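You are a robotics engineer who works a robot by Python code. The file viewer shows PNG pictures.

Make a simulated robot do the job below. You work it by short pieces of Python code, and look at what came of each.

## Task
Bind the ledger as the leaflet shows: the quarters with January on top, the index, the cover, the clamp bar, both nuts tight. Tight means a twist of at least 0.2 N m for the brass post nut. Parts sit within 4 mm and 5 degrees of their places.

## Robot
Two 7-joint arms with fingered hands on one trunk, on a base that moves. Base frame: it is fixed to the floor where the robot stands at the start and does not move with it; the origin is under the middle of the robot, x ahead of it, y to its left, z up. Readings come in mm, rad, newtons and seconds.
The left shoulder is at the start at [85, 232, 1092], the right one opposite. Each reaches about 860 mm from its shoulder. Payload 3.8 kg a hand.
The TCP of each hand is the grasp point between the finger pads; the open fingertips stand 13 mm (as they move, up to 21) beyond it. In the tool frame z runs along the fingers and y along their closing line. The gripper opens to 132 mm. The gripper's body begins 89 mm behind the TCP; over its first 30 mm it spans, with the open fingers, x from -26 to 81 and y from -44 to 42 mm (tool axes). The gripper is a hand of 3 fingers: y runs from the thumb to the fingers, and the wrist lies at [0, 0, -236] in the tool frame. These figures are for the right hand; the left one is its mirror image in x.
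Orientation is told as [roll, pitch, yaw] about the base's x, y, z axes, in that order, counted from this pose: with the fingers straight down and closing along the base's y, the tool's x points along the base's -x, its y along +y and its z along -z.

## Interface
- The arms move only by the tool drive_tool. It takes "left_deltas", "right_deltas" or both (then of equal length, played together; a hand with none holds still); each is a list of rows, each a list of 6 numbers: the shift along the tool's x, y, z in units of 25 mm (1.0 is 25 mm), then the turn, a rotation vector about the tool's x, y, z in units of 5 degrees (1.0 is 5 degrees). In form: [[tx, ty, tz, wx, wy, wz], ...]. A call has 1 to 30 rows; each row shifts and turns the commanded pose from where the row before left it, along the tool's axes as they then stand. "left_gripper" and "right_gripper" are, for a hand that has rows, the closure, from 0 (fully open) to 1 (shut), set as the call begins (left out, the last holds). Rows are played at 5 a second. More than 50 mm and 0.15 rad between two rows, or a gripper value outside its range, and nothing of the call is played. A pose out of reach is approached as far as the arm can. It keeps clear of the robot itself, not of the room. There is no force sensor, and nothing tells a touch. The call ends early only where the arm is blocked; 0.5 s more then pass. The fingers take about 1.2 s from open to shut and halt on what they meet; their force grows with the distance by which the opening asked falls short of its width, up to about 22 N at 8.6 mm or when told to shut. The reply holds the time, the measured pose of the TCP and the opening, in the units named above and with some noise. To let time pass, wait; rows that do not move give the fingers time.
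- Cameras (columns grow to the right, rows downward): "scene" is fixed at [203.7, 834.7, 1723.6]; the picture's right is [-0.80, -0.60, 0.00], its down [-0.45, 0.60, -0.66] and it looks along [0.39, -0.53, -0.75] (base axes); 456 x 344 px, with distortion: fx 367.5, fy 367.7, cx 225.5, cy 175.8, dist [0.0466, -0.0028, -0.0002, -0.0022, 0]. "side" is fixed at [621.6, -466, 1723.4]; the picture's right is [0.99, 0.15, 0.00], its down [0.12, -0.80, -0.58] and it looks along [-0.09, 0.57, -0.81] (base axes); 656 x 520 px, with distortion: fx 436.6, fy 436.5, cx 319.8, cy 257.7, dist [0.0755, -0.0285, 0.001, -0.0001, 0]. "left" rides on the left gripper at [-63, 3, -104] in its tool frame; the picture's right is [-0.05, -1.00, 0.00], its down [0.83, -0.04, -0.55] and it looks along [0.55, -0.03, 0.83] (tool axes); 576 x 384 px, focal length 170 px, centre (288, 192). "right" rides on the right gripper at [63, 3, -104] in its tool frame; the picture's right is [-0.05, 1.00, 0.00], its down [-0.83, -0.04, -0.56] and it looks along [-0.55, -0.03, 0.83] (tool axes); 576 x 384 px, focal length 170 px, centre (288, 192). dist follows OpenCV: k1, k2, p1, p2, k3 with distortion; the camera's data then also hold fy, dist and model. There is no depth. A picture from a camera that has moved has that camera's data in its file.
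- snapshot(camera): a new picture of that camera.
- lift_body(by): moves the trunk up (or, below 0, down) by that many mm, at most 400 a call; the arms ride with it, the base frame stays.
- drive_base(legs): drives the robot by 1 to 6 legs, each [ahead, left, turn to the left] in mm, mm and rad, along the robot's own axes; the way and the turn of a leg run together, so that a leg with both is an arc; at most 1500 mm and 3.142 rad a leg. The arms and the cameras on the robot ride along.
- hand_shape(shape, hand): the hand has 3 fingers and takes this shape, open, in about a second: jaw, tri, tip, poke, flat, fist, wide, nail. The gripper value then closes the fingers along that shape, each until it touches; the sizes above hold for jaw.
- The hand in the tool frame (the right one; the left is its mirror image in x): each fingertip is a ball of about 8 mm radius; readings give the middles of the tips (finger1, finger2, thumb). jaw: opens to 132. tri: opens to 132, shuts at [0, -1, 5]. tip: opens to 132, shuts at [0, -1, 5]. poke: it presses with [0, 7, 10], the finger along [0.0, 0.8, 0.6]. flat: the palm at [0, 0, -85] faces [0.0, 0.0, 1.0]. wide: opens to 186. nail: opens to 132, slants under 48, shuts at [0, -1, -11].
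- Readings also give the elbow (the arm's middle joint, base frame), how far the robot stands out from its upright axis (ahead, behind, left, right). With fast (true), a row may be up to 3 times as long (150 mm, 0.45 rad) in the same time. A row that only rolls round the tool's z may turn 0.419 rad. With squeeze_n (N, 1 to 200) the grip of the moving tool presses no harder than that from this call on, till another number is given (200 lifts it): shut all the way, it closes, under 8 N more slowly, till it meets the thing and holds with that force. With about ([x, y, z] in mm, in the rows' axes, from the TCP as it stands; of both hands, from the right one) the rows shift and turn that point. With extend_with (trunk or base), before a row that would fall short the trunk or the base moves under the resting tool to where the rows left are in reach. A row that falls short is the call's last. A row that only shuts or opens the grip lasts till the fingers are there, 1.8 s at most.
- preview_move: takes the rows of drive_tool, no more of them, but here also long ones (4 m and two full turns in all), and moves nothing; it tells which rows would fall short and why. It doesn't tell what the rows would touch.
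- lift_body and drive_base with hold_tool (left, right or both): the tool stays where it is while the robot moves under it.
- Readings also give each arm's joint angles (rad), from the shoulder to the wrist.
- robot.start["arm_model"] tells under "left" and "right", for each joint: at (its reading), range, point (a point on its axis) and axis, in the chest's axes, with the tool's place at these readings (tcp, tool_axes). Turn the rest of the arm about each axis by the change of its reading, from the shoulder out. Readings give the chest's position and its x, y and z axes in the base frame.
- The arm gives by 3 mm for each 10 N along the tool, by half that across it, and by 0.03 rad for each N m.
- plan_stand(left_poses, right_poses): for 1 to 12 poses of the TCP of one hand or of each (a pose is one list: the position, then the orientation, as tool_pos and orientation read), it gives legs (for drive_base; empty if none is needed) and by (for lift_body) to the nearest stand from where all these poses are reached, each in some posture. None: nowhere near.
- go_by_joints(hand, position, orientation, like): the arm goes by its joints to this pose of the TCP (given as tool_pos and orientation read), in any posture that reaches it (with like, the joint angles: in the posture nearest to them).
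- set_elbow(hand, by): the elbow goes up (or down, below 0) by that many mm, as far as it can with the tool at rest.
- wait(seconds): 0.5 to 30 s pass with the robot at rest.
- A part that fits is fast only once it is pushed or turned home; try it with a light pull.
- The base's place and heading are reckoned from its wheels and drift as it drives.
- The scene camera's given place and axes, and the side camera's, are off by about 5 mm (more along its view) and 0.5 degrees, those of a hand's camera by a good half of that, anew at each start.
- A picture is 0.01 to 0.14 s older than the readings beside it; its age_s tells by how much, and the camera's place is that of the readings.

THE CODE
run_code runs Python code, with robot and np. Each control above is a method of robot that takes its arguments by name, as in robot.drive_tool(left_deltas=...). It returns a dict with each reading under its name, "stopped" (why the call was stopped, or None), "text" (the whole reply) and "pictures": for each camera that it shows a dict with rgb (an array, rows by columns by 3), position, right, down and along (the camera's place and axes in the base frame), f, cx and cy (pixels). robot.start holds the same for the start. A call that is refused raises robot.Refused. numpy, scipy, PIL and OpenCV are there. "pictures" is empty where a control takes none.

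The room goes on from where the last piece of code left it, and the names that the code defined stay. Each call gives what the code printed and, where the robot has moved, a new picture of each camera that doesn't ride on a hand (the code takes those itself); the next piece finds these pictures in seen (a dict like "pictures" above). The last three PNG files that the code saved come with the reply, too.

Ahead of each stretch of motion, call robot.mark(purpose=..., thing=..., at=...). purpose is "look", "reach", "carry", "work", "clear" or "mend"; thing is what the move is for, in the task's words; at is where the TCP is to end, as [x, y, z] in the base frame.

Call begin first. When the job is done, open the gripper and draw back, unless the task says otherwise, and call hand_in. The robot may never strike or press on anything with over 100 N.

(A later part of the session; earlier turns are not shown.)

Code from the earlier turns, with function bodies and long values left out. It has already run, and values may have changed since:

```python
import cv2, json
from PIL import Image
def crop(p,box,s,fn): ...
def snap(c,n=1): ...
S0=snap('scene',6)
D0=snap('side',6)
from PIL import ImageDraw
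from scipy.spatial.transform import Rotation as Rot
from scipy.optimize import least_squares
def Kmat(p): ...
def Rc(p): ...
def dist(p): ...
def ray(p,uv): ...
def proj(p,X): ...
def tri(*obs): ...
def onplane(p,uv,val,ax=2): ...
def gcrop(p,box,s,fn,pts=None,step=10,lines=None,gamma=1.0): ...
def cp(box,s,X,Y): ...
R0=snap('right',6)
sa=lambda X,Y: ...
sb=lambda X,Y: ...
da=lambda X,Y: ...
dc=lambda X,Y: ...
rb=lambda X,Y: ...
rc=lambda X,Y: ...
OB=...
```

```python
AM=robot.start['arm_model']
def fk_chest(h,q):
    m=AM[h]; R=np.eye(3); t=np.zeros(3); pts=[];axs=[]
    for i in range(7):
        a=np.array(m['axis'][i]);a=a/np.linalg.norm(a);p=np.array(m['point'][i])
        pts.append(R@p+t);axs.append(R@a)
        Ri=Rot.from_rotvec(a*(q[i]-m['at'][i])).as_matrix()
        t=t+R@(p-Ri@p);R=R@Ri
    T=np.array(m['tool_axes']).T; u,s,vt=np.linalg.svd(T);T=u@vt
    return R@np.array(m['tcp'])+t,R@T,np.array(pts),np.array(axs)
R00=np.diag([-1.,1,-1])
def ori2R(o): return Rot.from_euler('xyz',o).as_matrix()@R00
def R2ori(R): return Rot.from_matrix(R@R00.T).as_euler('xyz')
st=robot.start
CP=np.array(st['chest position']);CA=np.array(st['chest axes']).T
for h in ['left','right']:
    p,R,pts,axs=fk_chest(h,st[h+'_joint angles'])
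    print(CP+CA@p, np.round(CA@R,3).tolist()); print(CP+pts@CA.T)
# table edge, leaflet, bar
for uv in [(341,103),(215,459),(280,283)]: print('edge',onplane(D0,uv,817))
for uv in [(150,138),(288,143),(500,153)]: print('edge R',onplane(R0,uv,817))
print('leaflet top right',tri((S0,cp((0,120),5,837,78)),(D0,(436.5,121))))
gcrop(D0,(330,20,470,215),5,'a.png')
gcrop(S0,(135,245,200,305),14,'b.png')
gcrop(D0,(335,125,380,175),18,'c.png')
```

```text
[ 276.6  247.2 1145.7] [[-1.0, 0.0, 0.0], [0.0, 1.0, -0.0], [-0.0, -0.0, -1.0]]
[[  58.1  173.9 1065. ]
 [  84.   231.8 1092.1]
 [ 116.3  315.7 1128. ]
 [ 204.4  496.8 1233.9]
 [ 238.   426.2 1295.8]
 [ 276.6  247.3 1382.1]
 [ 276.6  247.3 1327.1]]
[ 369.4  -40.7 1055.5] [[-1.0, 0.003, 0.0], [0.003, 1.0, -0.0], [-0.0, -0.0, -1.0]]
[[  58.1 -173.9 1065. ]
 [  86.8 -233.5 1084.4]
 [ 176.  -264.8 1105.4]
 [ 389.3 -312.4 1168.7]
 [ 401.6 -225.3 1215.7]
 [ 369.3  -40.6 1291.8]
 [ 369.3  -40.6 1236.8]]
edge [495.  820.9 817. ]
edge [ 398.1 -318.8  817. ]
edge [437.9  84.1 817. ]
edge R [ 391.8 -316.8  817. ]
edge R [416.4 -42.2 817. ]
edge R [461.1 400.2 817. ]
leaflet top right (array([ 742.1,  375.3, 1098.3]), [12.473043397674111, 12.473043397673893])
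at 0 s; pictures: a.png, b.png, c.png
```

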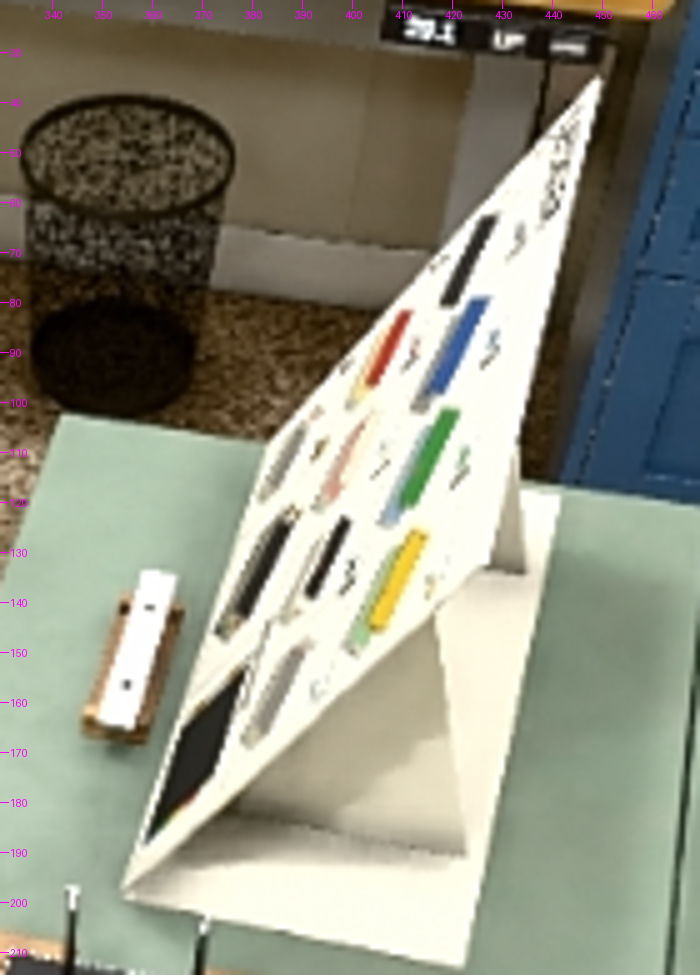

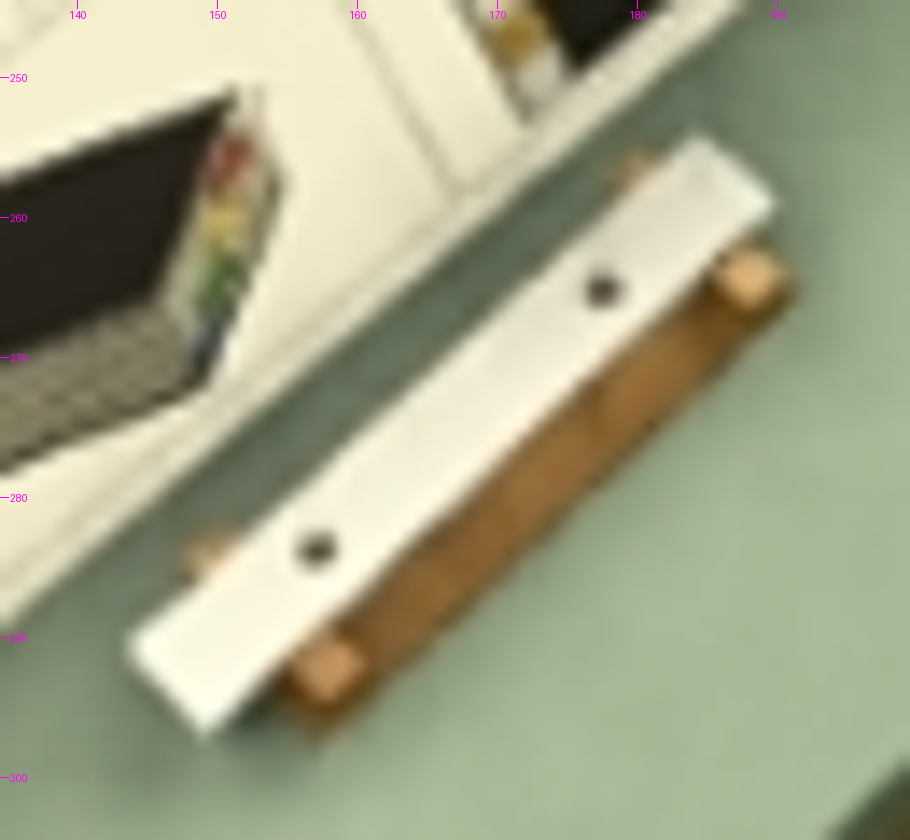

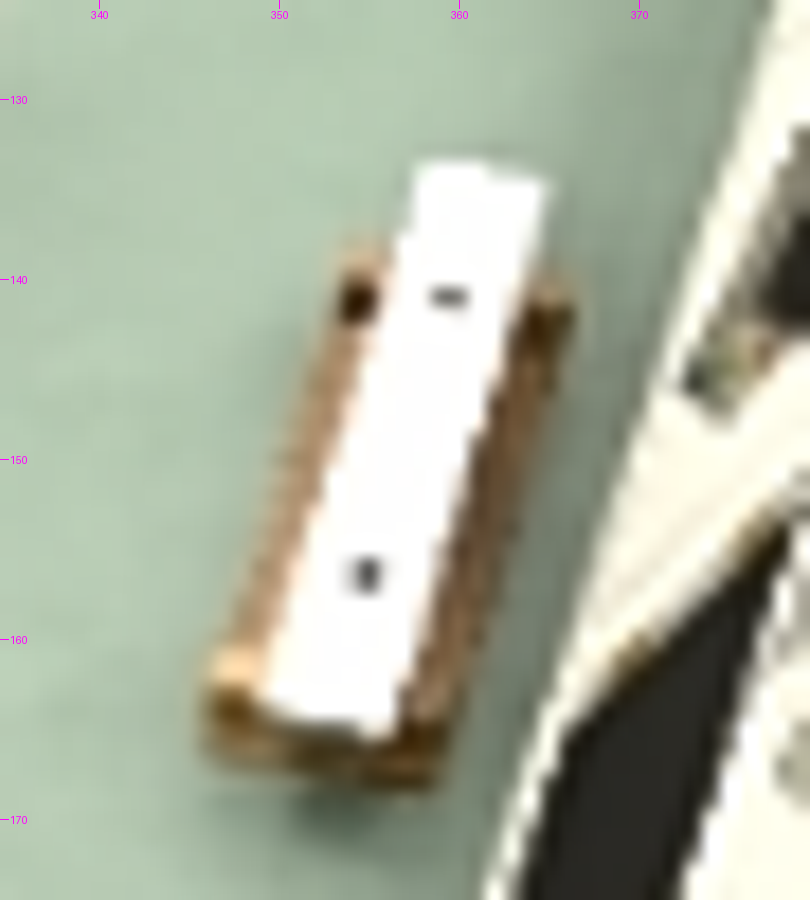

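```python
s2=lambda X,Y:(S0,cp((135,245),14,X,Y)); d2=lambda X,Y:(D0,cp((335,125),18,X,Y)); d3=lambda X,Y:(D0,cp((330,20),5,X,Y))
OB2={'bar hole R':[s2(602,290),d2(366,575),rc(1026,199)],'bar hole L':[s2(316,550),d2(448,297),rc(1166,203)],
'bar c near R':[s2(778,203),d2(255,705)],'bar c far R':[s2(697,133),d2(388,738)],'bar c near L':[s2(205,738),d2(418,158)],'bar c far L':[s2(124,650),d2(550,180)],
'leaf top R':[(S0,cp((0,120),5,837,78)),d3(487,563)],'leaf top L':[(S0,cp((0,120),5,22,578)),d3(602,72)],'leaf bot L':[(S0,cp((0,120),5,415,1068)),d3(265,445)]}
for k,v in OB2.items():
    X,e=tri(*v); print(k,X,np.array(e), tri(*v[:2])[0])
TH=np.radians(-5.3)
def Rz(a): return Rot.from_euler('z',a).as_matrix()
def Rx(a): return Rot.from_euler('x',a).as_matrix()
def Ry(a): return Rot.from_euler('y',a).as_matrix()
def pose6(p,R): return [float(x) for x in list(p)+list(R2ori(R))]
Rpinch=Rz(TH)@R00
Rplace=Rz(TH+np.pi/2)@R00
Rhand=Rz(TH)@np.array([[-1,0,0],[0,0,-1],[0,-1,0]]).T
print(np.linalg.det(Rhand),R2ori(Rhand))
r=robot.plan_stand(right_poses=[pose6([560,-292,945],Rpinch),pose6([560,-292,1100],Rpinch),pose6([580,0,945],Rpinch),pose6([580,0,1100],Rpinch)],
 left_poses=[pose6([595,240,828],Rplace),pose6([560,40,1050],Rhand),pose6([776,123,825],R00),pose6([550,545,850],Rplace),pose6([636,310,890],Rplace)])
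print(r['text'])
```

```text
bar hole R [576.3 539.6 835.5] [4.1 6.  4.9] [574.7 540.9 840.5]
bar hole L [582.9 609.1 835.8] [4.6 6.6 5.6] [581.1 610.  842.1]
bar c near R [560.1 507.6 840.2] [3.7 3.7] [560.1 507.6 840.2]
bar c far R [582.5 505.  838.7] [3.9 3.9] [582.5 505.  838.7]
bar c near L [572.5 646.3 841.3] [4.2 4.2] [572.5 646.3 841.3]
bar c far L [595.4 643.5 841.6] [4.1 4.1] [595.4 643.5 841.6]
leaf top R [ 737.2  366.2 1083.5] [1.3 1.3] [ 737.2  366.2 1083.5]
leaf top L [ 788.6  776.6 1091. ] [0.9 0.9] [ 788.6  776.6 1091. ]
leaf bot L [639.6 795.2 831.5] [4.7 4.7] [639.6 795.2 831.5]
0.9999999999999999 [-1.6  0.  -0.1]
legs: [[225.0, 0.0, 0.0]]
by: 0.0
at 0 s; pictures: scene, side
```

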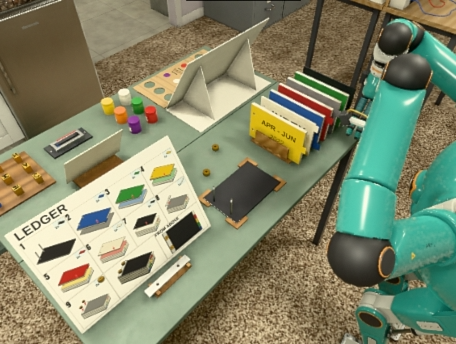

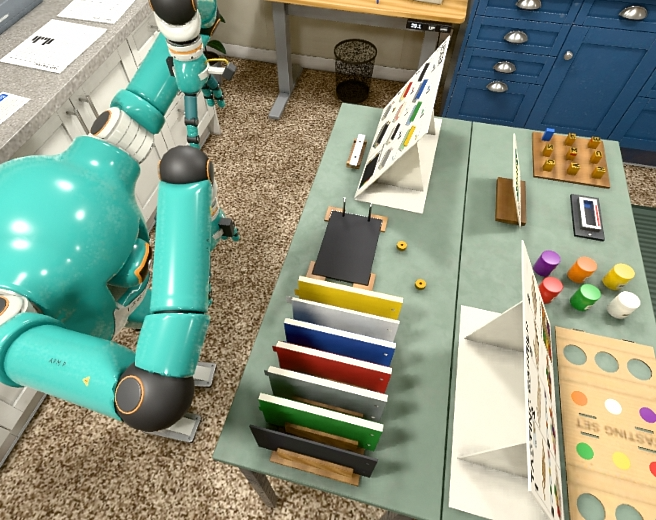

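```python
def ik(h,p,R,q0,cp_,ca_,w=0.02):
    pc=ca_.T@(np.array(p)-cp_);Rc_=ca_.T@R
    lo,hi=np.array(AM[h]['range']).T
    def f(q):
        pp,RR,_,_=fk_chest(h,q)
        return np.r_[(pp-pc)/100,Rot.from_matrix(RR@Rc_.T).as_rotvec(),w*(q-q0)]
    s=least_squares(f,np.clip(q0,lo+1e-3,hi-1e-3),bounds=(lo,hi),max_nfev=40)
    e=f(s.x); pts=fk_chest(h,s.x)[2]
    return s.x,np.linalg.norm(e[:3])*100,np.linalg.norm(e[3:6]),cp_+ca_@pts[3]
np.set_printoptions(precision=2,suppress=True,linewidth=170)
def interp(p0,R0_,p1,R1,n):
    rv=Rot.from_matrix(R1@R0_.T).as_rotvec()
    return [(p0+(p1-p0)*s,Rot.from_rotvec(rv*s).as_matrix()@R0_) for s in np.linspace(0,1,n+1)[1:]]
def follow(h,poses,q,cp_,ca_,n=4):
    p,R,_,_=fk_chest(h,q);p=cp_+ca_@p;R=ca_@R
    for name,p1,R1 in poses:
        p1=np.array(p1,float);worst=0
        for pp,RR in interp(p,R,p1,R1,n):
            q,ep,er,el=ik(h,pp,RR,q,cp_,ca_);worst=max(worst,ep)
        p,R=p1,R1
        print(h,name,q,'err %.1f %.3f worst %.1f'%(ep,er,worst),'elbow',np.round(el))
    return q
for dx,dy in [(170,50)]:
    c=CP+[dx,dy,0]
    Rp=Rz(TH)@Ry(np.radians(-15))@R00
    follow('right',[('blue',[570,-95,945],Rp),('up',[570,-95,1110],Rp),('ho',[560,60,1110],Rp),('black up',[555,-290,1110],Rp),('black',[555,-290,945],Rp)],np.array(st['right_joint angles']),c,CA)
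    follow('left',[('pre',[600,140,1060],Rhand),('ho',[600,60,1060],Rhand),('above',[595,240,930],Rplace),('place',[595,240,828],Rplace),('ho',[600,60,1060],Rhand),('bar',[578,575,840],Rplace),('barput',[601,313,880],Rz(TH)@R00),('nut',[776,123,825],R00),('nut',[726,235,825],R00)],np.array(st['left_joint angles']),c,CA)
```

```text
right blue [ 1.84  1.16 -0.89  2.38  1.61 -1.81  0.15] err 0.0 0.000 worst 0.0 elbow [ 513. -381. 1109.]
right up [ 2.23  1.15 -0.81  2.07  1.95 -2.01  0.04] err 0.0 0.000 worst 0.0 elbow [ 504. -356. 1203.]
right ho [ 2.41  0.7  -0.97  1.82  1.86 -1.96  0.25] err 0.0 0.000 worst 0.0 elbow [ 544. -211. 1233.]
right black up [ 1.99  1.84 -0.72  2.09  2.01 -1.91 -0.61] err 0.0 0.000 worst 0.0 elbow [ 330. -482. 1185.]
right black [ 1.71  2.03 -1.01  2.42  1.76 -1.35 -0.59] err 0.0 0.000 worst 0.0 elbow [ 278. -490. 1184.]
left pre [ 1.68  1.6  -1.3   2.03  0.27  0.85 -1.86] err 0.0 0.001 worst 0.0 elbow [ 404.  570. 1122.]
left ho [ 1.74  1.41 -1.3   2.08  0.27  0.61 -1.85] err 0.0 0.000 worst 0.0 elbow [ 455.  539. 1107.]
left above [ 2.71  1.31 -2.12  2.13 -1.13  1.2   1.01] err 0.0 0.000 worst 0.1 elbow [ 445.  480. 1264.]
left place [ 2.51  1.21 -2.21  2.16 -1.36  0.96  1.13] err 0.0 0.000 worst 0.0 elbow [ 484.  463. 1230.]
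left ho [ 1.34  1.28 -0.76  2.06 -0.26  0.61 -1.36] err 0.0 0.001 worst 0.1 elbow [ 452.  540. 1028.]
left bar [ 0.03  2.43 -0.35  1.72 -0.61  0.8  -0.3 ] err 0.0 0.001 worst 0.0 elbow [ 357.  511. 1267.]
left barput [-0.15  2.57  0.44  2.02 -0.92  0.92 -0.94] err 0.0 0.000 worst 0.0 elbow [ 400.  460. 1282.]
left nut [-1.15  2.57  1.47  1.75 -1.57  0.6  -0.53] err 47.4 0.637 worst 47.4 elbow [ 474.  481. 1127.]
left nut [-1.15  2.57  1.55  1.64 -1.45  1.1  -0.69] err 10.3 0.218 worst 34.0 elbow [ 474.  480. 1129.]
at 0 s; pictures: none, as the robot has not moved
```

```python
LAST={'r':robot.start}
CMD={}
def meas(n=4):
    rs=[robot.snapshot(camera='scene') for _ in range(n)]
    out={}
    for h in ['left','right']:
        out[h]=(np.mean([r[h+'_tool_pos'] for r in rs],0),Rot.from_matrix([ori2R(r[h+'_orientation']) for r in rs]).mean().as_matrix())
    LAST['r']=rs[-1]
    return out
def sync(n=6):
    CMD.update(meas(n))
def dense(p0,R0_,wps,blend=30):
    # wps: list of (p,R[,blend]); returns dense samples with rounded corners
    P=[np.array(p0,float)]+[np.array(w[0],float) for w in wps]
    Rs=[R0_]+[w[1] for w in wps]
    B=[0]+[(w[2] if len(w)>2 else blend) for w in wps]
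    def at(i,s):
        rv=Rot.from_matrix(Rs[i+1]@Rs[i].T).as_rotvec()
        return P[i]+(P[i+1]-P[i])*s,Rot.from_rotvec(rv*s).as_matrix()@Rs[i]
    def mix(a,b,s):
        rv=Rot.from_matrix(b[1]@a[1].T).as_rotvec()
        return a[0]+(b[0]-a[0])*s,Rot.from_rotvec(rv*s).as_matrix()@a[1]
    n=len(wps);L=[max(np.linalg.norm(P[i+1]-P[i]),1e-6) for i in range(n)]
    out=[(P[0],Rs[0])]
    for i in range(n):
        s0=0 if i==0 else min(.5,B[i]/L[i]); s1=1 if i==n-1 else 1-min(.5,B[i+1]/L[i])
        out+=[at(i,s) for s in np.linspace(s0,s1,30)]
        if i<n-1 and B[i+1]>0:
            a=at(i,s1);b=(P[i+1],Rs[i+1]);c=at(i+1,min(.5,B[i+1]/L[i+1]))
            out+=[mix(mix(a,b,s),mix(b,c,s),s) for s in np.linspace(0,1,20)]
    return out
def timed(d,v=35,w=0.12,n=None,ease=True):
    cost=[0]
    for a,b in zip(d[:-1],d[1:]):
        cost.append(cost[-1]+max(np.linalg.norm(b[0]-a[0])/v,Rot.from_matrix(b[1]@a[1].T).magnitude()/w,1e-9))
    cost=np.array(cost);T=cost[-1]
    if n is None: n=max(1,int(np.ceil(T+(1.5 if ease and T>1 else 0))))
    wt=np.ones(n)
    if ease and n>=4: wt[0]=wt[-1]=.4;wt[1]=wt[-2]=.85
    elif ease and n==3: wt[0]=wt[-1]=.7
    s=np.cumsum(wt)/wt.sum()*T
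    res=[]
    for x in s:
        j=min(max(np.searchsorted(cost,x),1),len(d)-1);f=(x-cost[j-1])/(cost[j]-cost[j-1])
        a,b=d[j-1],d[j];rv=Rot.from_matrix(b[1]@a[1].T).as_rotvec()
        res.append((a[0]+(b[0]-a[0])*f,Rot.from_rotvec(rv*f).as_matrix()@a[1]))
    return res
def torows(p,R,seq):
    rows=[]
    for p1,R1 in seq:
        rows.append([float(x) for x in np.r_[R.T@(p1-p)/25,np.degrees(Rot.from_matrix(R.T@R1).as_rotvec())/5]]);p,R=p1,R1
    return rows
def path(h,wps,v=35,w=0.12,n=None,blend=30,ease=True):
    return timed(dense(*CMD[h],wps,blend),v,w,n,ease)
def hold(h,n): return [CMD[h]]*n
def brief(r):
    print('t',r['time_s'],'stopped',r['stopped'])
    for h in ['left','right']:
        p=np.array(r[h+'_tool_pos']);R=ori2R(r[h+'_orientation'])
        s=''
        if h in CMD: s='dev %s %s'%(p-CMD[h][0],np.degrees(Rot.from_matrix(R@CMD[h][1].T).as_rotvec()))
        print(h,p,s,'open',r[h+'_opening'],'q',np.array(r[h+'_joint angles']))
def play(left=None,right=None,lg=None,rg=None,preview=False,quiet=False,**kw):
    seqs={h:list(s) for h,s in [('left',left),('right',right)] if s is not None}
    n=max(len(s) for s in seqs.values())
    a={}
    for h,s in seqs.items():
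        s+= [s[-1]]*(n-len(s)); a[h+'_deltas']=torows(*CMD[h],s)
    if preview:
        r=robot.preview_move(**a);print(n,'rows:',r['text']);return r
    if lg is not None:a['left_gripper']=float(lg)
    if rg is not None:a['right_gripper']=float(rg)
    r=robot.drive_tool(**a,**kw);LAST['r']=r
    for h,s in seqs.items(): CMD[h]=s[-1]
    if not quiet or r['stopped']: brief(r)
    if r['stopped']: print(r['text']); raise RuntimeError('stopped')
    return r
robot.mark(purpose='reach',thing='quarters in the rack',at=[519,11,1055])
r=robot.drive_base(legs=[[150,50,0]])
print(r['text'])
sync()
R1=snap('right',4);S1=snap('scene',4);D1=snap('side',4)
gcrop(R1,(0,0,576,384),2,'a.png',step=50)
```

```text
time_s: 1.8
left_tool_pos: [430.6, 298.7, 1145.7]
left_orientation: [-0.002, 0.002, 0.001]
left_opening: 131.9
left_shape: jaw
left_fingertips: [[-12.0, 74.0, 4.6], [11.8, 74.4, 4.6], [-0.4, -74.5, 3.6]]
left_joint angles: [2.573, 1.627, -1.075, 2.147, -0.651, 2.011, -0.213]
left_elbow: [357.9, 549.4, 1236.1]
right_tool_pos: [523.5, 12.0, 1055.3]
right_orientation: [0.001, -0.001, -0.003]
right_opening: 132.0
right_shape: jaw
right_fingertips: [[12.4, 74.3, 5.4], [-12.9, 74.0, 4.5], [0.6, -75.0, 3.2]]
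right_joint angles: [2.161, 0.81, -0.862, 1.939, 1.99, -1.957, 0.176]
right_elbow: [547.0, -258.9, 1167.7]
trunk travel left (down, up): [-375.0, 107.0]
robot x, y, heading: [153.2, 49.8, 0.001]
stands out: [458.0, 280.0, 565.0, 379.0]
chest position: [194.0, 51.3, 1073.6]
chest axes: [[0.8925, 0.0003, -0.451], [-0.0005, 1.0, -0.0003], [0.451, 0.0005, 0.8925]]
Traceback (most recent call last):
  File "code9", line 82, in <module>
    sync()
    ~~~~^^
  File "code9", line 12, in sync
    CMD.update(meas(n))
               ~~~~^^^
  File "code9", line 8, in meas
    out[h]=(np.mean([r[h+'_tool_pos'] for r in rs],0),Rot.from_matrix([ori2R(r[h+'_orientation']) for r in rs]).mean().as_matrix())
                     ~^^^^^^^^^^^^^^^
KeyError: 'left_tool_pos'
at 2 s; pictures: scene, side
```

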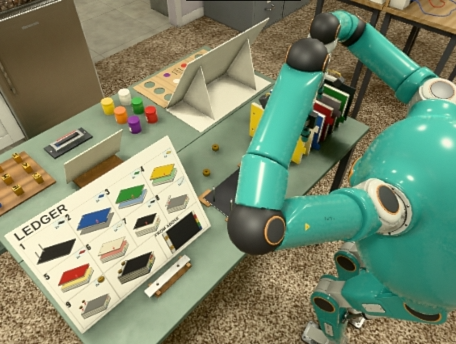

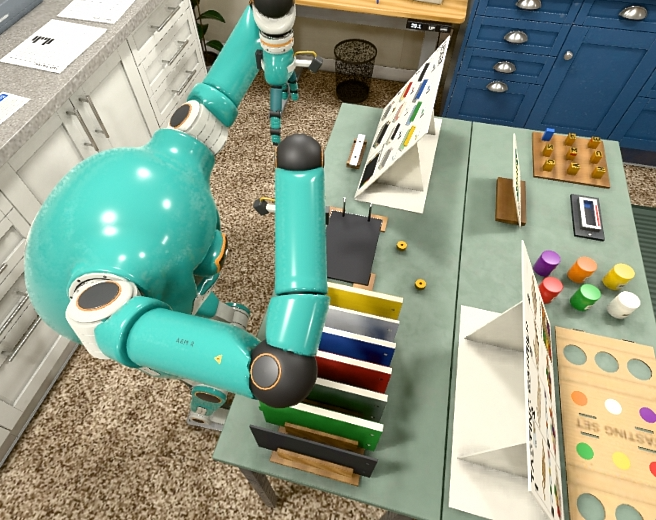

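```python
LAST['r']=r
def sync(hs=('left','right')):
    r=LAST['r']
    for h in hs: CMD[h]=(np.array(r[h+'_tool_pos'],float),ori2R(r[h+'_orientation']))
sync()
x=robot.snapshot(camera='right');print(x.keys(),x['text'])
for i in range(3):
    x=robot.snapshot(camera='right')['pictures']['right'];print(x['position'],x['along']*1000,x['age_s'])
R1=snap('right',4);S1=snap('scene',4);D1=snap('side',4);L1=snap('left',4)
gcrop(R1,(0,0,576,384),2,'a.png',step=50)
gcrop(L1,(0,0,576,384),2,'b.png',step=50)
for h,p in [('right',R1),('left',L1)]:
    print(h,CMD[h][1].T@(p['position']-CMD[h][0]),(CMD[h][1].T@Rc(p)).T*1000)
```

```text
dict_keys(['stopped', 'text', 'taken', 'pictures']) taken
[ 460.2   15.1 1158.7] [ 553.4  -29.3 -832.4] 0.073
[ 460.2   15.1 1158.7] [ 553.4  -29.3 -832.4] 0.073
[ 460.2   15.1 1158.7] [ 553.4  -29.3 -832.4] 0.073
right [  63.21    3.01 -103.46] [[ -50.38  998.73    0.79]
 [-831.92  -41.53 -553.34]
 [-552.6   -28.53  832.96]]
left [ -63.      4.53 -104.84] [[ -51.53 -998.67    0.33]
 [ 831.89  -43.11 -553.26]
 [ 552.54  -28.24  833.01]]
at 2 s; pictures: a.png, b.png
```

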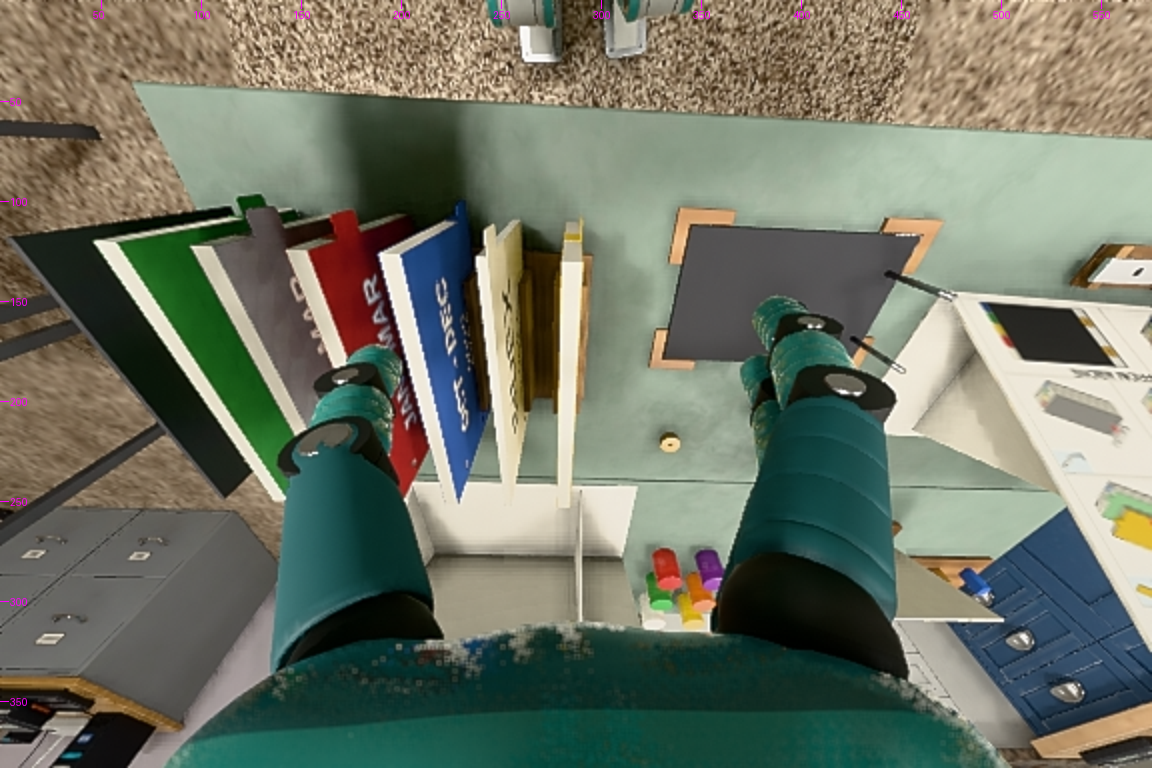

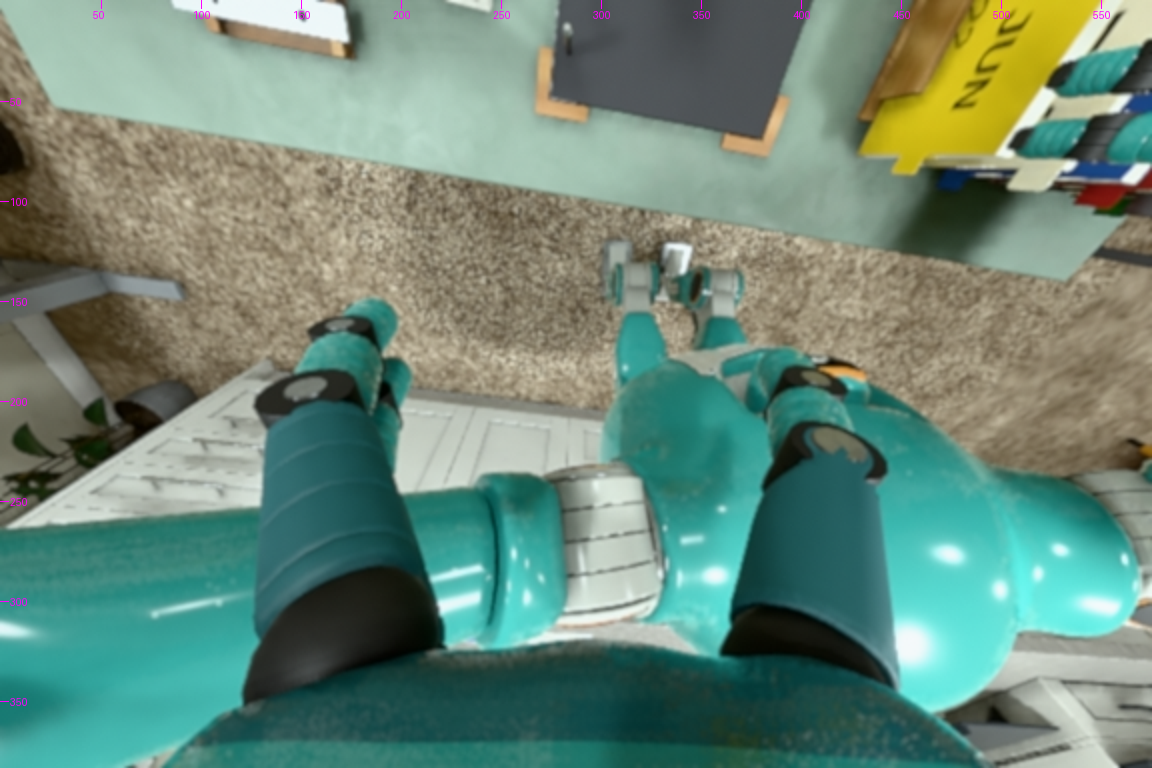

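```python
gcrop(R1,(170,90,310,265),6,'a.png')
gcrop(R1,(315,95,490,230),6,'b.png')
gcrop(L1,(255,0,576,110),4,'c.png')
```

```text
at 2 s; pictures: a.png, b.png, c.png
```

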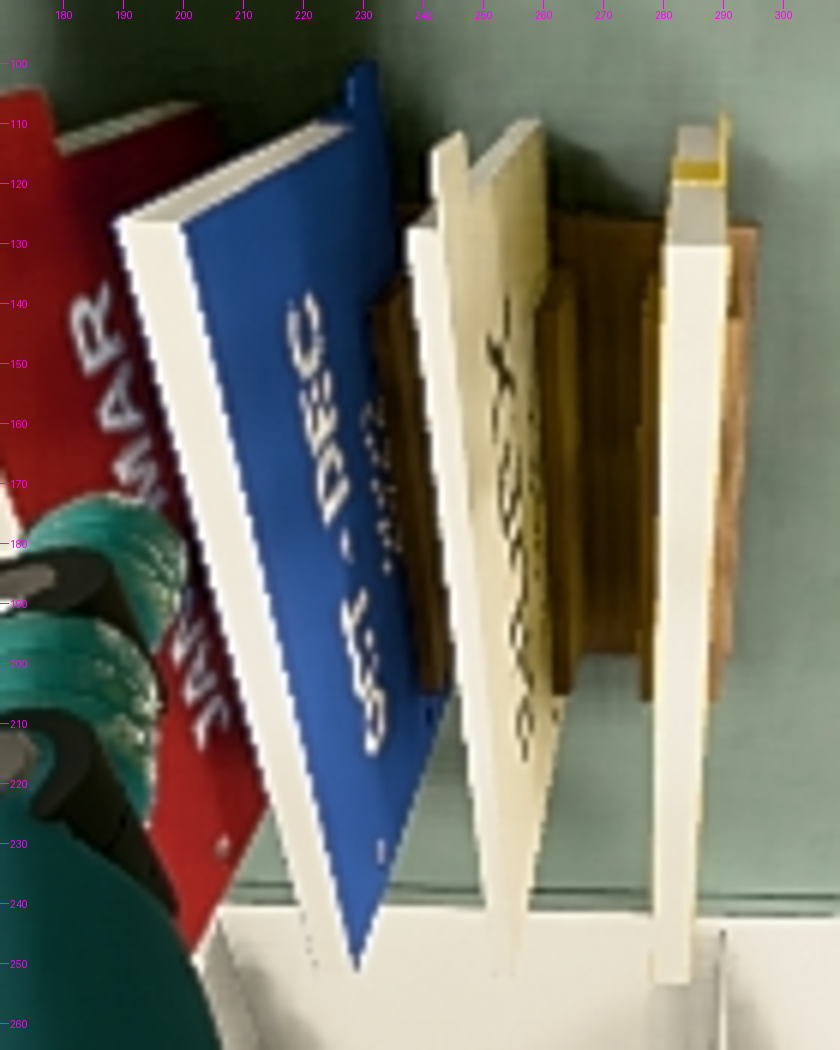

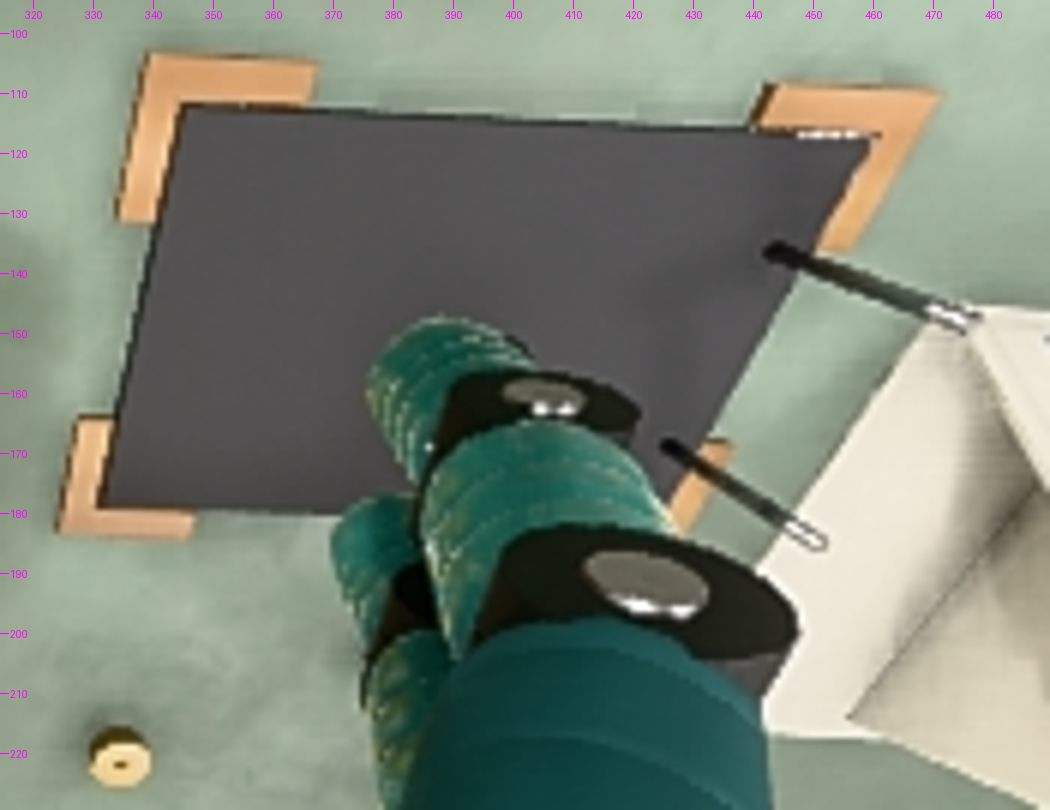

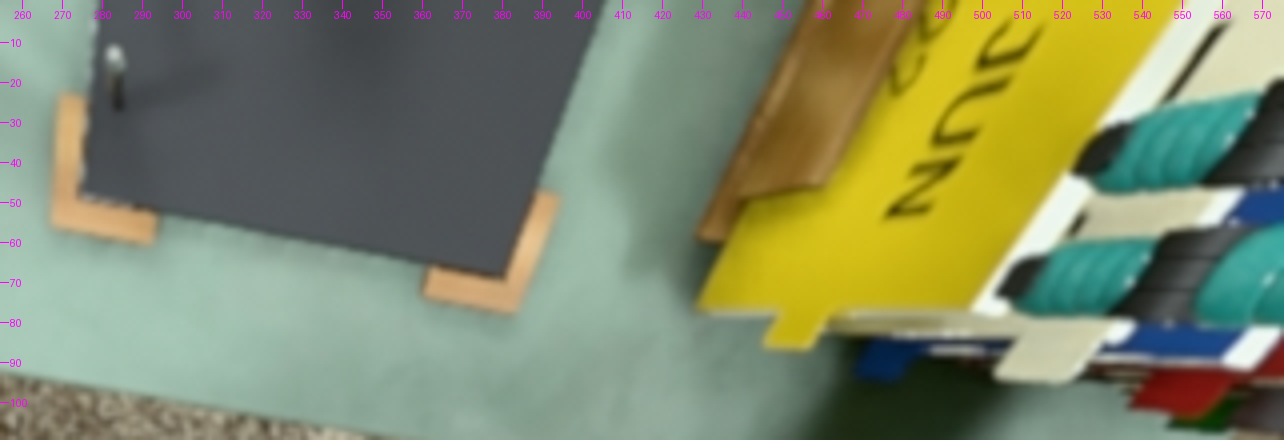

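```python
r1a=lambda X,Y:(R1,cp((170,90),6,X,Y)); r1b=lambda X,Y:(R1,cp((315,95),6,X,Y)); l1=lambda X,Y:(L1,cp((255,0),4,X,Y))
for k,v in {'board near right':[r1b(185,108),l1(503,277)],'board near left':[r1b(875,136),l1(80,196)],'post near base':[r1b(774,249),l1(119,104)],'post near tip':[r1b(975,327),l1(114,48)],
 'yel top near face':[r1a(729,245),l1(970,312)],'yel bot near face':[r1a(716,126),l1(697,309)],
 'RR yel top near':[r1a(697,245),rb(1001,434)],'RR yel top far':[r1a(671,983),rb(901,910)],'RR blue top near':[r1a(148,220),rb(564,426)],'RR blue top far':[r1a(337,971),rb(592,905)],
 'RR nut2':[r1b(121,764),rb(1166,646)],'RR board near right':[r1b(185,108),rc(143,117)],'RR board far right':[r1b(103,508),rb(1154,431)]}.items():
    X,e=tri(*v);print(k,X,np.array(e))
for z in [960,965]:
  for k,o in {'yel n':r1a(697,245),'yel f':r1a(671,983),'yel n1':r1a(665,245),'yel n2':r1a(729,245),'idx n':r1a(424,228),'blue n':r1a(148,220),'blue f':r1a(337,971)}.items(): print(z,k,onplane(*o,z))
```

```text
board near right [518.4  116.02 821.91] [1.54 1.54]
board near left [538.91 331.95 817.88] [1.92 1.92]
post near base [572.02 314.25 820.26] [2.02 2.02]
post near tip [573.47 315.05 891.26] [2.32 2.32]
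yel top near face [508.54  15.66 967.54] [1.41 1.41]
yel bot near face [509.57  13.83 826.9 ] [2.2 2.2]
RR yel top near [508.37   9.25 962.17] [0.77 0.77]
RR yel top far [722.09 -11.43 964.22] [0.64 0.64]
RR blue top near [498.14 -90.09 964.37] [0.77 0.77]
RR blue top far [ 712.8  -111.6   963.77] [1.5 1.5]
RR nut2 [781.47 121.   827.74] [0.48 0.48]
RR board near right [517.63 116.25 818.7 ] [0.91 0.91]
RR board far right [658.01 103.74 816.54] [1.39 1.39]
960 yel n [508.64   9.93 960.  ]
960 yel f [727.16 -11.42 960.  ]
960 yel n1 [508.31   3.91 960.  ]
960 yel n2 [508.96  15.94 960.  ]
960 idx n [502.85 -40.72 960.  ]
960 blue n [498.7  -91.59 960.  ]
960 blue f [ 715.96 -112.33  960.  ]
965 yel n [507.42  10.06 965.  ]
965 yel f [720.45 -10.75 965.  ]
965 yel n1 [507.1    4.19 965.  ]
965 yel n2 [507.73  15.92 965.  ]
965 idx n [501.78 -39.32 965.  ]
965 blue n [497.73 -88.91 965.  ]
965 blue f [ 709.53 -109.12  965.  ]
at 2 s; pictures: none, as the robot has not moved
```

```python
TH=np.radians(-5.5)
U=Rz(TH)[:,0];V=Rz(TH)[:,1];Z=np.array([0,0,1.])
PL=214.;PW=140.
Rrack=np.array([-U,Z,V]).T; Rboard=np.array([-V,U,Z]).T
blue_c=np.array([498,-89.5,964.])+U*PL/2-Z*PW/2
SLOT={k:blue_c+V*50*i for k,i in dict(yellow=2,index=1,blue=0,red=-1,grey=-2,green=-3,cover=-4).items()}
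LEAN=np.radians(12)
gR=(np.array([35,48,0.]),Rrack.T@Rz(TH)@Ry(-LEAN)@R00)
gL=(np.array([-15,0,0.]),np.diag([1.,-1,-1]))
def tool(c,Rp,g,off=(0,0,0)): return (np.array(c)+Rp@(g[0]+np.array(off,float)),Rp@g[1])
HOc=np.array([600,70,1060.]);HOR=Rz(np.radians(25))@Rrack
board_c=np.array([518,116,821.])+U*70+V*107.5
print(board_c)
c=np.array(LAST['r']['chest position']);ca=np.array(LAST['r']['chest axes']).T
follow('right',[('blue',*tool(SLOT['blue'],Rrack,gR)),('up',*tool(SLOT['blue']+Z*160,Rrack,gR)),('ho',*tool(HOc,HOR,gR)),('ho up',*tool(HOc,HOR,gR,(20,50,0))),('cover up',*tool(SLOT['cover']+Z*160,Rrack,gR)),('cover',*tool(SLOT['cover'],Rrack,gR))],np.array(st['right_joint angles']),c,ca)
follow('left',[('pre',*tool(HOc,HOR,gL,(0,0,60))),('ho',*tool(HOc,HOR,gL)),('above',*tool(board_c+Z*90,Rboard,gL)),('on',*tool(board_c+Z*6,Rboard,gL)),('above',*tool(board_c+Z*120,Rboard,gL)),('pre',*tool(HOc,HOR,gL,(0,0,60)))],np.array(st['left_joint angles']),c,ca)
Lp=[tool(HOc,HOR,gL,(0,0,60)),tool(HOc,HOR,gL),tool(board_c+Z*90,Rboard,gL),tool(board_c+Z*6,Rboard,gL),tool(board_c+Z*120,Rboard,gL),tool(HOc,HOR,gL,(0,0,60))]
Rp_=[tool(SLOT['blue'],Rrack,gR),tool(SLOT['blue']+Z*160,Rrack,gR),tool(HOc,HOR,gR),tool(HOc,HOR,gR,(20,50,0)),tool(SLOT['cover']+Z*160,Rrack,gR),tool(SLOT['cover'],Rrack,gR)]
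play(left=Lp,preview=True);play(right=Rp_,preview=True)
```

```text
[597.98 216.3  821.  ]
right blue [ 1.82  1.16 -0.89  2.29  1.62 -1.8   0.06] err 0.0 0.000 worst 0.0 elbow [ 496. -381. 1104.]
right up [ 2.19  1.15 -0.83  2.    1.93 -2.01 -0.02] err 0.0 0.000 worst 0.0 elbow [ 492. -355. 1194.]
right ho [ 2.31  0.73 -0.89  1.77  1.82 -1.94 -0.26] err 0.0 0.000 worst 0.0 elbow [ 537. -226. 1207.]
right ho up [ 2.41  0.74 -0.85  1.7   1.91 -2.01 -0.26] err 0.0 0.000 worst 0.0 elbow [ 524. -222. 1238.]
right cover up [ 2.01  1.81 -0.8   2.03  2.   -1.92 -0.64] err 0.0 0.000 worst 0.0 elbow [ 323. -479. 1184.]
right cover [ 1.73  1.98 -1.05  2.34  1.77 -1.39 -0.64] err 0.0 0.000 worst 0.0 elbow [ 278. -490. 1178.]
left pre [ 0.86  1.53 -0.35  2.35 -0.25  0.2  -1.34] err 0.1 0.002 worst 0.1 elbow [ 339.  596. 1048.]
left ho [ 1.33  1.44 -0.82  2.33 -0.32  0.02 -1.29] err 0.0 0.000 worst 0.0 elbow [ 404.  566. 1059.]
left above [ 2.25  1.31 -1.6   2.07  1.85 -1.4  -2.05] err 0.0 0.000 worst 0.1 elbow [ 464.  495. 1189.]
left on [ 2.1   1.26 -1.68  2.09  1.67 -1.25 -1.99] err 0.0 0.000 worst 0.0 elbow [ 481.  490. 1154.]
left above [ 2.3   1.32 -1.57  2.04  1.91 -1.46 -2.06] err 0.0 0.000 worst 0.0 elbow [ 459.  494. 1199.]
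left pre [ 1.98  1.76 -1.68  2.39  1.07  0.38 -2.64] err 0.0 0.001 worst 0.0 elbow [ 347.  582. 1156.]
6 rows: left hand would fall short: row 6 (row 6: joint 7 at its end (1 is at the shoulder); short by 25.0 mm and 0.297 rad; another posture of the arm reaches the last pose; with extend_with the robot looks for a place from which the rows are in reach)
left fingertips at the last pose, as now bent (base frame): [[607.0, 131.0, 986.0], [584.0, 123.0, 986.0], [595.0, 127.0, 1135.0]]
6 rows: every row is in reach
right fingertips at the last pose, as now bent (base frame): [[546.0, -222.0, 935.0], [570.0, -224.0, 940.0], [544.0, -371.0, 939.0]]
at 2 s; pictures: scene, side
```

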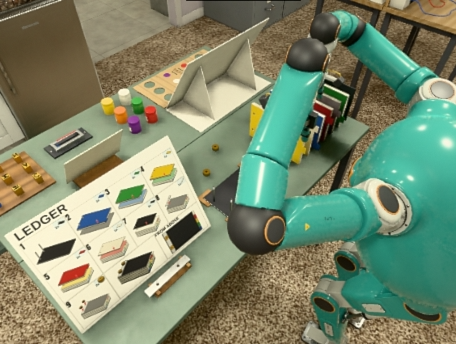

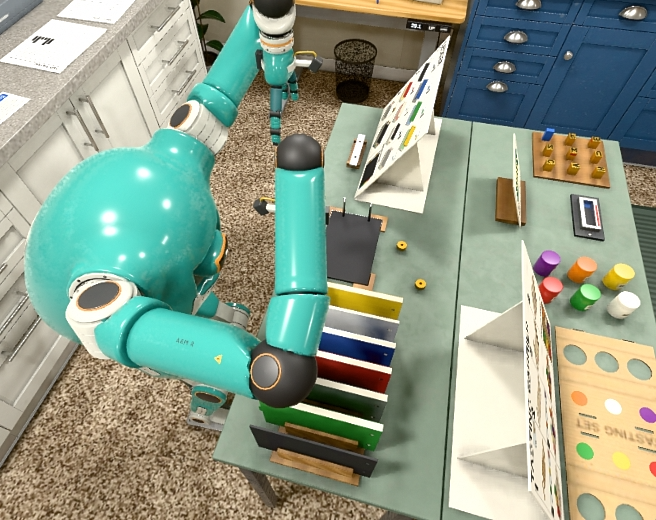

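```python
for psi,tilt,hc in [(0,0,[590,70,1060.]),(0,15,[590,70,1060.]),(-10,0,[590,70,1060.])]:
    print('====',psi,tilt)
    HOc=np.array(hc);HOR=Rz(np.radians(psi))@Rrack@Rx(-np.radians(tilt))
    follow('left',[('pre',*tool(HOc,HOR,gL,(0,0,60))),('ho',*tool(HOc,HOR,gL)),('above',*tool(board_c+Z*90,Rboard,gL)),('on',*tool(board_c+Z*6,Rboard,gL)),('above',*tool(board_c+Z*120,Rboard,gL)),('pre',*tool(HOc,HOR,gL,(0,0,60)))],np.array(st['left_joint angles']),c,ca,n=8)
    cyc=[tool(HOc,HOR,gL),tool(board_c+Z*90,Rboard,gL),tool(board_c+Z*6,Rboard,gL),tool(board_c+Z*120,Rboard,gL),tool(HOc,HOR,gL,(0,0,60))]
    Lp=[tool(HOc,HOR,gL,(0,0,60))]+cyc*2
    play(left=Lp,preview=True)
```

```text
==== 0 0
left pre [ 1.64  1.5  -1.22  1.93  0.19  0.85 -1.78] err 0.0 0.000 worst 0.0 elbow [ 412.  560. 1104.]
left ho [ 1.69  1.38 -1.22  1.99  0.17  0.67 -1.76] err 0.0 0.000 worst 0.0 elbow [ 444.  538. 1094.]
left above [ 2.88  1.09 -2.46  2.05 -0.95  0.94  0.86] err 0.0 0.000 worst 0.0 elbow [ 434.  421. 1309.]
left on [ 2.71  0.98 -2.52  2.07 -1.1   0.71  0.96] err 0.0 0.000 worst 0.0 elbow [ 476.  397. 1279.]
left above [ 2.94  1.12 -2.44  2.03 -0.91  1.02  0.83] err 0.0 0.000 worst 0.0 elbow [ 422.  427. 1316.]
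left pre [ 1.99  1.52 -1.66  1.94  0.39  0.89 -1.97] err 0.0 0.000 worst 0.0 elbow [ 416.  550. 1146.]
11 rows: every row is in reach
left fingertips at the last pose, as now bent (base frame): [[622.0, 122.0, 986.0], [598.0, 124.0, 986.0], [610.0, 124.0, 1135.0]]
==== 0 15
left pre [ 1.79  1.52 -1.16  1.93 -0.18  0.86 -1.33] err 0.0 0.000 worst 0.0 elbow [ 412.  556. 1130.]
left ho [ 1.83  1.4  -1.21  1.99 -0.25  0.69 -1.27] err 0.0 0.000 worst 0.0 elbow [ 445.  533. 1123.]
left above [ 2.5   1.28 -1.92  2.07 -1.21  1.25  1.04] err 0.0 0.000 worst 0.0 elbow [ 454.  479. 1231.]
left on [ 2.35  1.21 -2.    2.08 -1.38  1.08  1.12] err 0.0 0.000 worst 0.0 elbow [ 480.  470. 1199.]
left above [ 2.55  1.3  -1.89  2.04 -1.15  1.32  1.02] err 0.0 0.000 worst 0.0 elbow [ 447.  481. 1241.]
left pre [ 1.92  1.54 -1.33  1.93 -0.1   0.85 -1.4 ] err 0.0 0.000 worst 0.0 elbow [ 410.  554. 1146.]
11 rows: every row is in reach
left fingertips at the last pose, as now bent (base frame): [[624.0, 139.0, 1003.0], [600.0, 141.0, 1003.0], [608.0, 103.0, 1147.0]]
==== -10 0
left pre [ 1.65  1.35 -1.16  1.72  0.07  1.08 -1.66] err 0.0 0.000 worst 0.0 elbow [ 448.  535. 1084.]
left ho [ 1.68  1.27 -1.18  1.82  0.05  0.9  -1.65] err 0.0 0.000 worst 0.0 elbow [ 469.  516. 1079.]
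left above [ 2.56  1.27 -2.01  2.06 -1.18  1.21  1.02] err 0.0 0.000 worst 0.0 elbow [ 452.  473. 1243.]
left on [ 2.41  1.19 -2.08  2.08 -1.35  1.03  1.11] err 0.0 0.000 worst 0.0 elbow [ 480.  462. 1211.]
left above [ 2.61  1.28 -1.98  2.04 -1.12  1.28  1.  ] err 0.0 0.000 worst 0.0 elbow [ 443.  475. 1252.]
left pre [ 1.75  1.37 -1.31  1.73  0.15  1.09 -1.74] err 0.0 0.000 worst 0.0 elbow [ 449.  533. 1101.]
11 rows: every row is in reach
left fingertips at the last pose, as now bent (base frame): [[631.0, 116.0, 986.0], [608.0, 122.0, 986.0], [619.0, 120.0, 1135.0]]
at 2 s; pictures: scene, side
```

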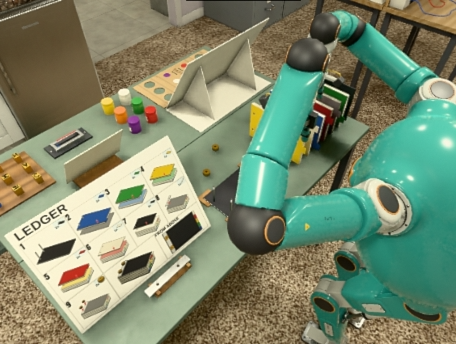

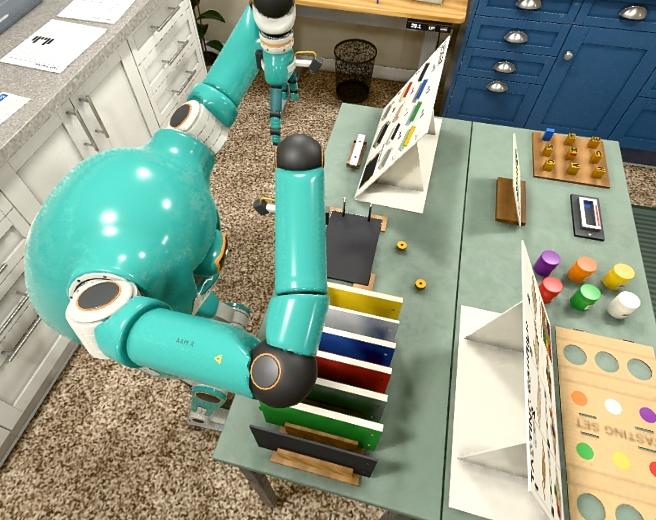

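```python
HOc=np.array([572,55,1060.]);HOR=Rrack.copy()
robot.mark(purpose='reach',thing='OCT-DEC quarter (blue)',at=list(map(float,tool(SLOT['blue'],Rrack,gR)[0])))
r=robot.hand_shape(shape='wide',hand='left');LAST['r']=r;print(r['left_opening'],r['left_fingertips'])
pl=path('left',[tool(HOc,HOR,gL,(0,0,50))],w=0.13)
pr=path('right',[tool(SLOT['blue']+Z*50,Rrack,gR)],n=len(pl))
r=play(left=pl,right=pr,rg=1-30/132,lg=0.0)
print(r['right_fingertips'],r['left_fingertips'])
R2=snap('right');L2=snap('left')
def boxlines(c,Rp,t=11.5):
    P=lambda a,b,z:c+Rp@np.array([a*PL/2,b*PW/2,z*t/2])
    L=[[P(a,b,z) for a,b in [(-1,-1),(1,-1),(1,1),(-1,1),(-1,-1)]] for z in (-1,1)]
    return L
def pl2(p,L): return [proj(p,np.array(l)) for l in L]
gcrop(R2,(130,0,450,330),3.2,'a.png',step=50,lines=pl2(R2,boxlines(SLOT['blue'],Rrack)))
gcrop(L2,(0,0,576,384),2,'b.png',step=50)
```

```text
185.4 [[-12.1, 100.9, -12.4], [11.9, 101.1, -11.9], [0.2, -102.2, -15.9]]
t 6.0 stopped None
left [ 592.1  103.9 1060.9] dev [0.38 0.57 0.9 ] [ 0.03 -0.12  0.06] open 185.3 q [ 1.61  1.48 -1.18  2.02  0.18  0.74 -1.78]
right [568.3 -96.6 993.2] dev [-1.37 -0.2   1.2 ] [0.19 0.18 0.21] open 28.9 q [ 2.06  1.24 -1.03  2.24  1.78 -1.73  0.01]
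[[11.7, 23.6, 5.9], [-12.0, 22.6, 4.8], [-0.5, -24.3, 4.5]] [[-11.7, 102.2, -13.2], [11.6, 101.9, -12.2], [0.2, -102.2, -15.9]]
at 6 s; pictures: scene, side, a.png, b.png
```

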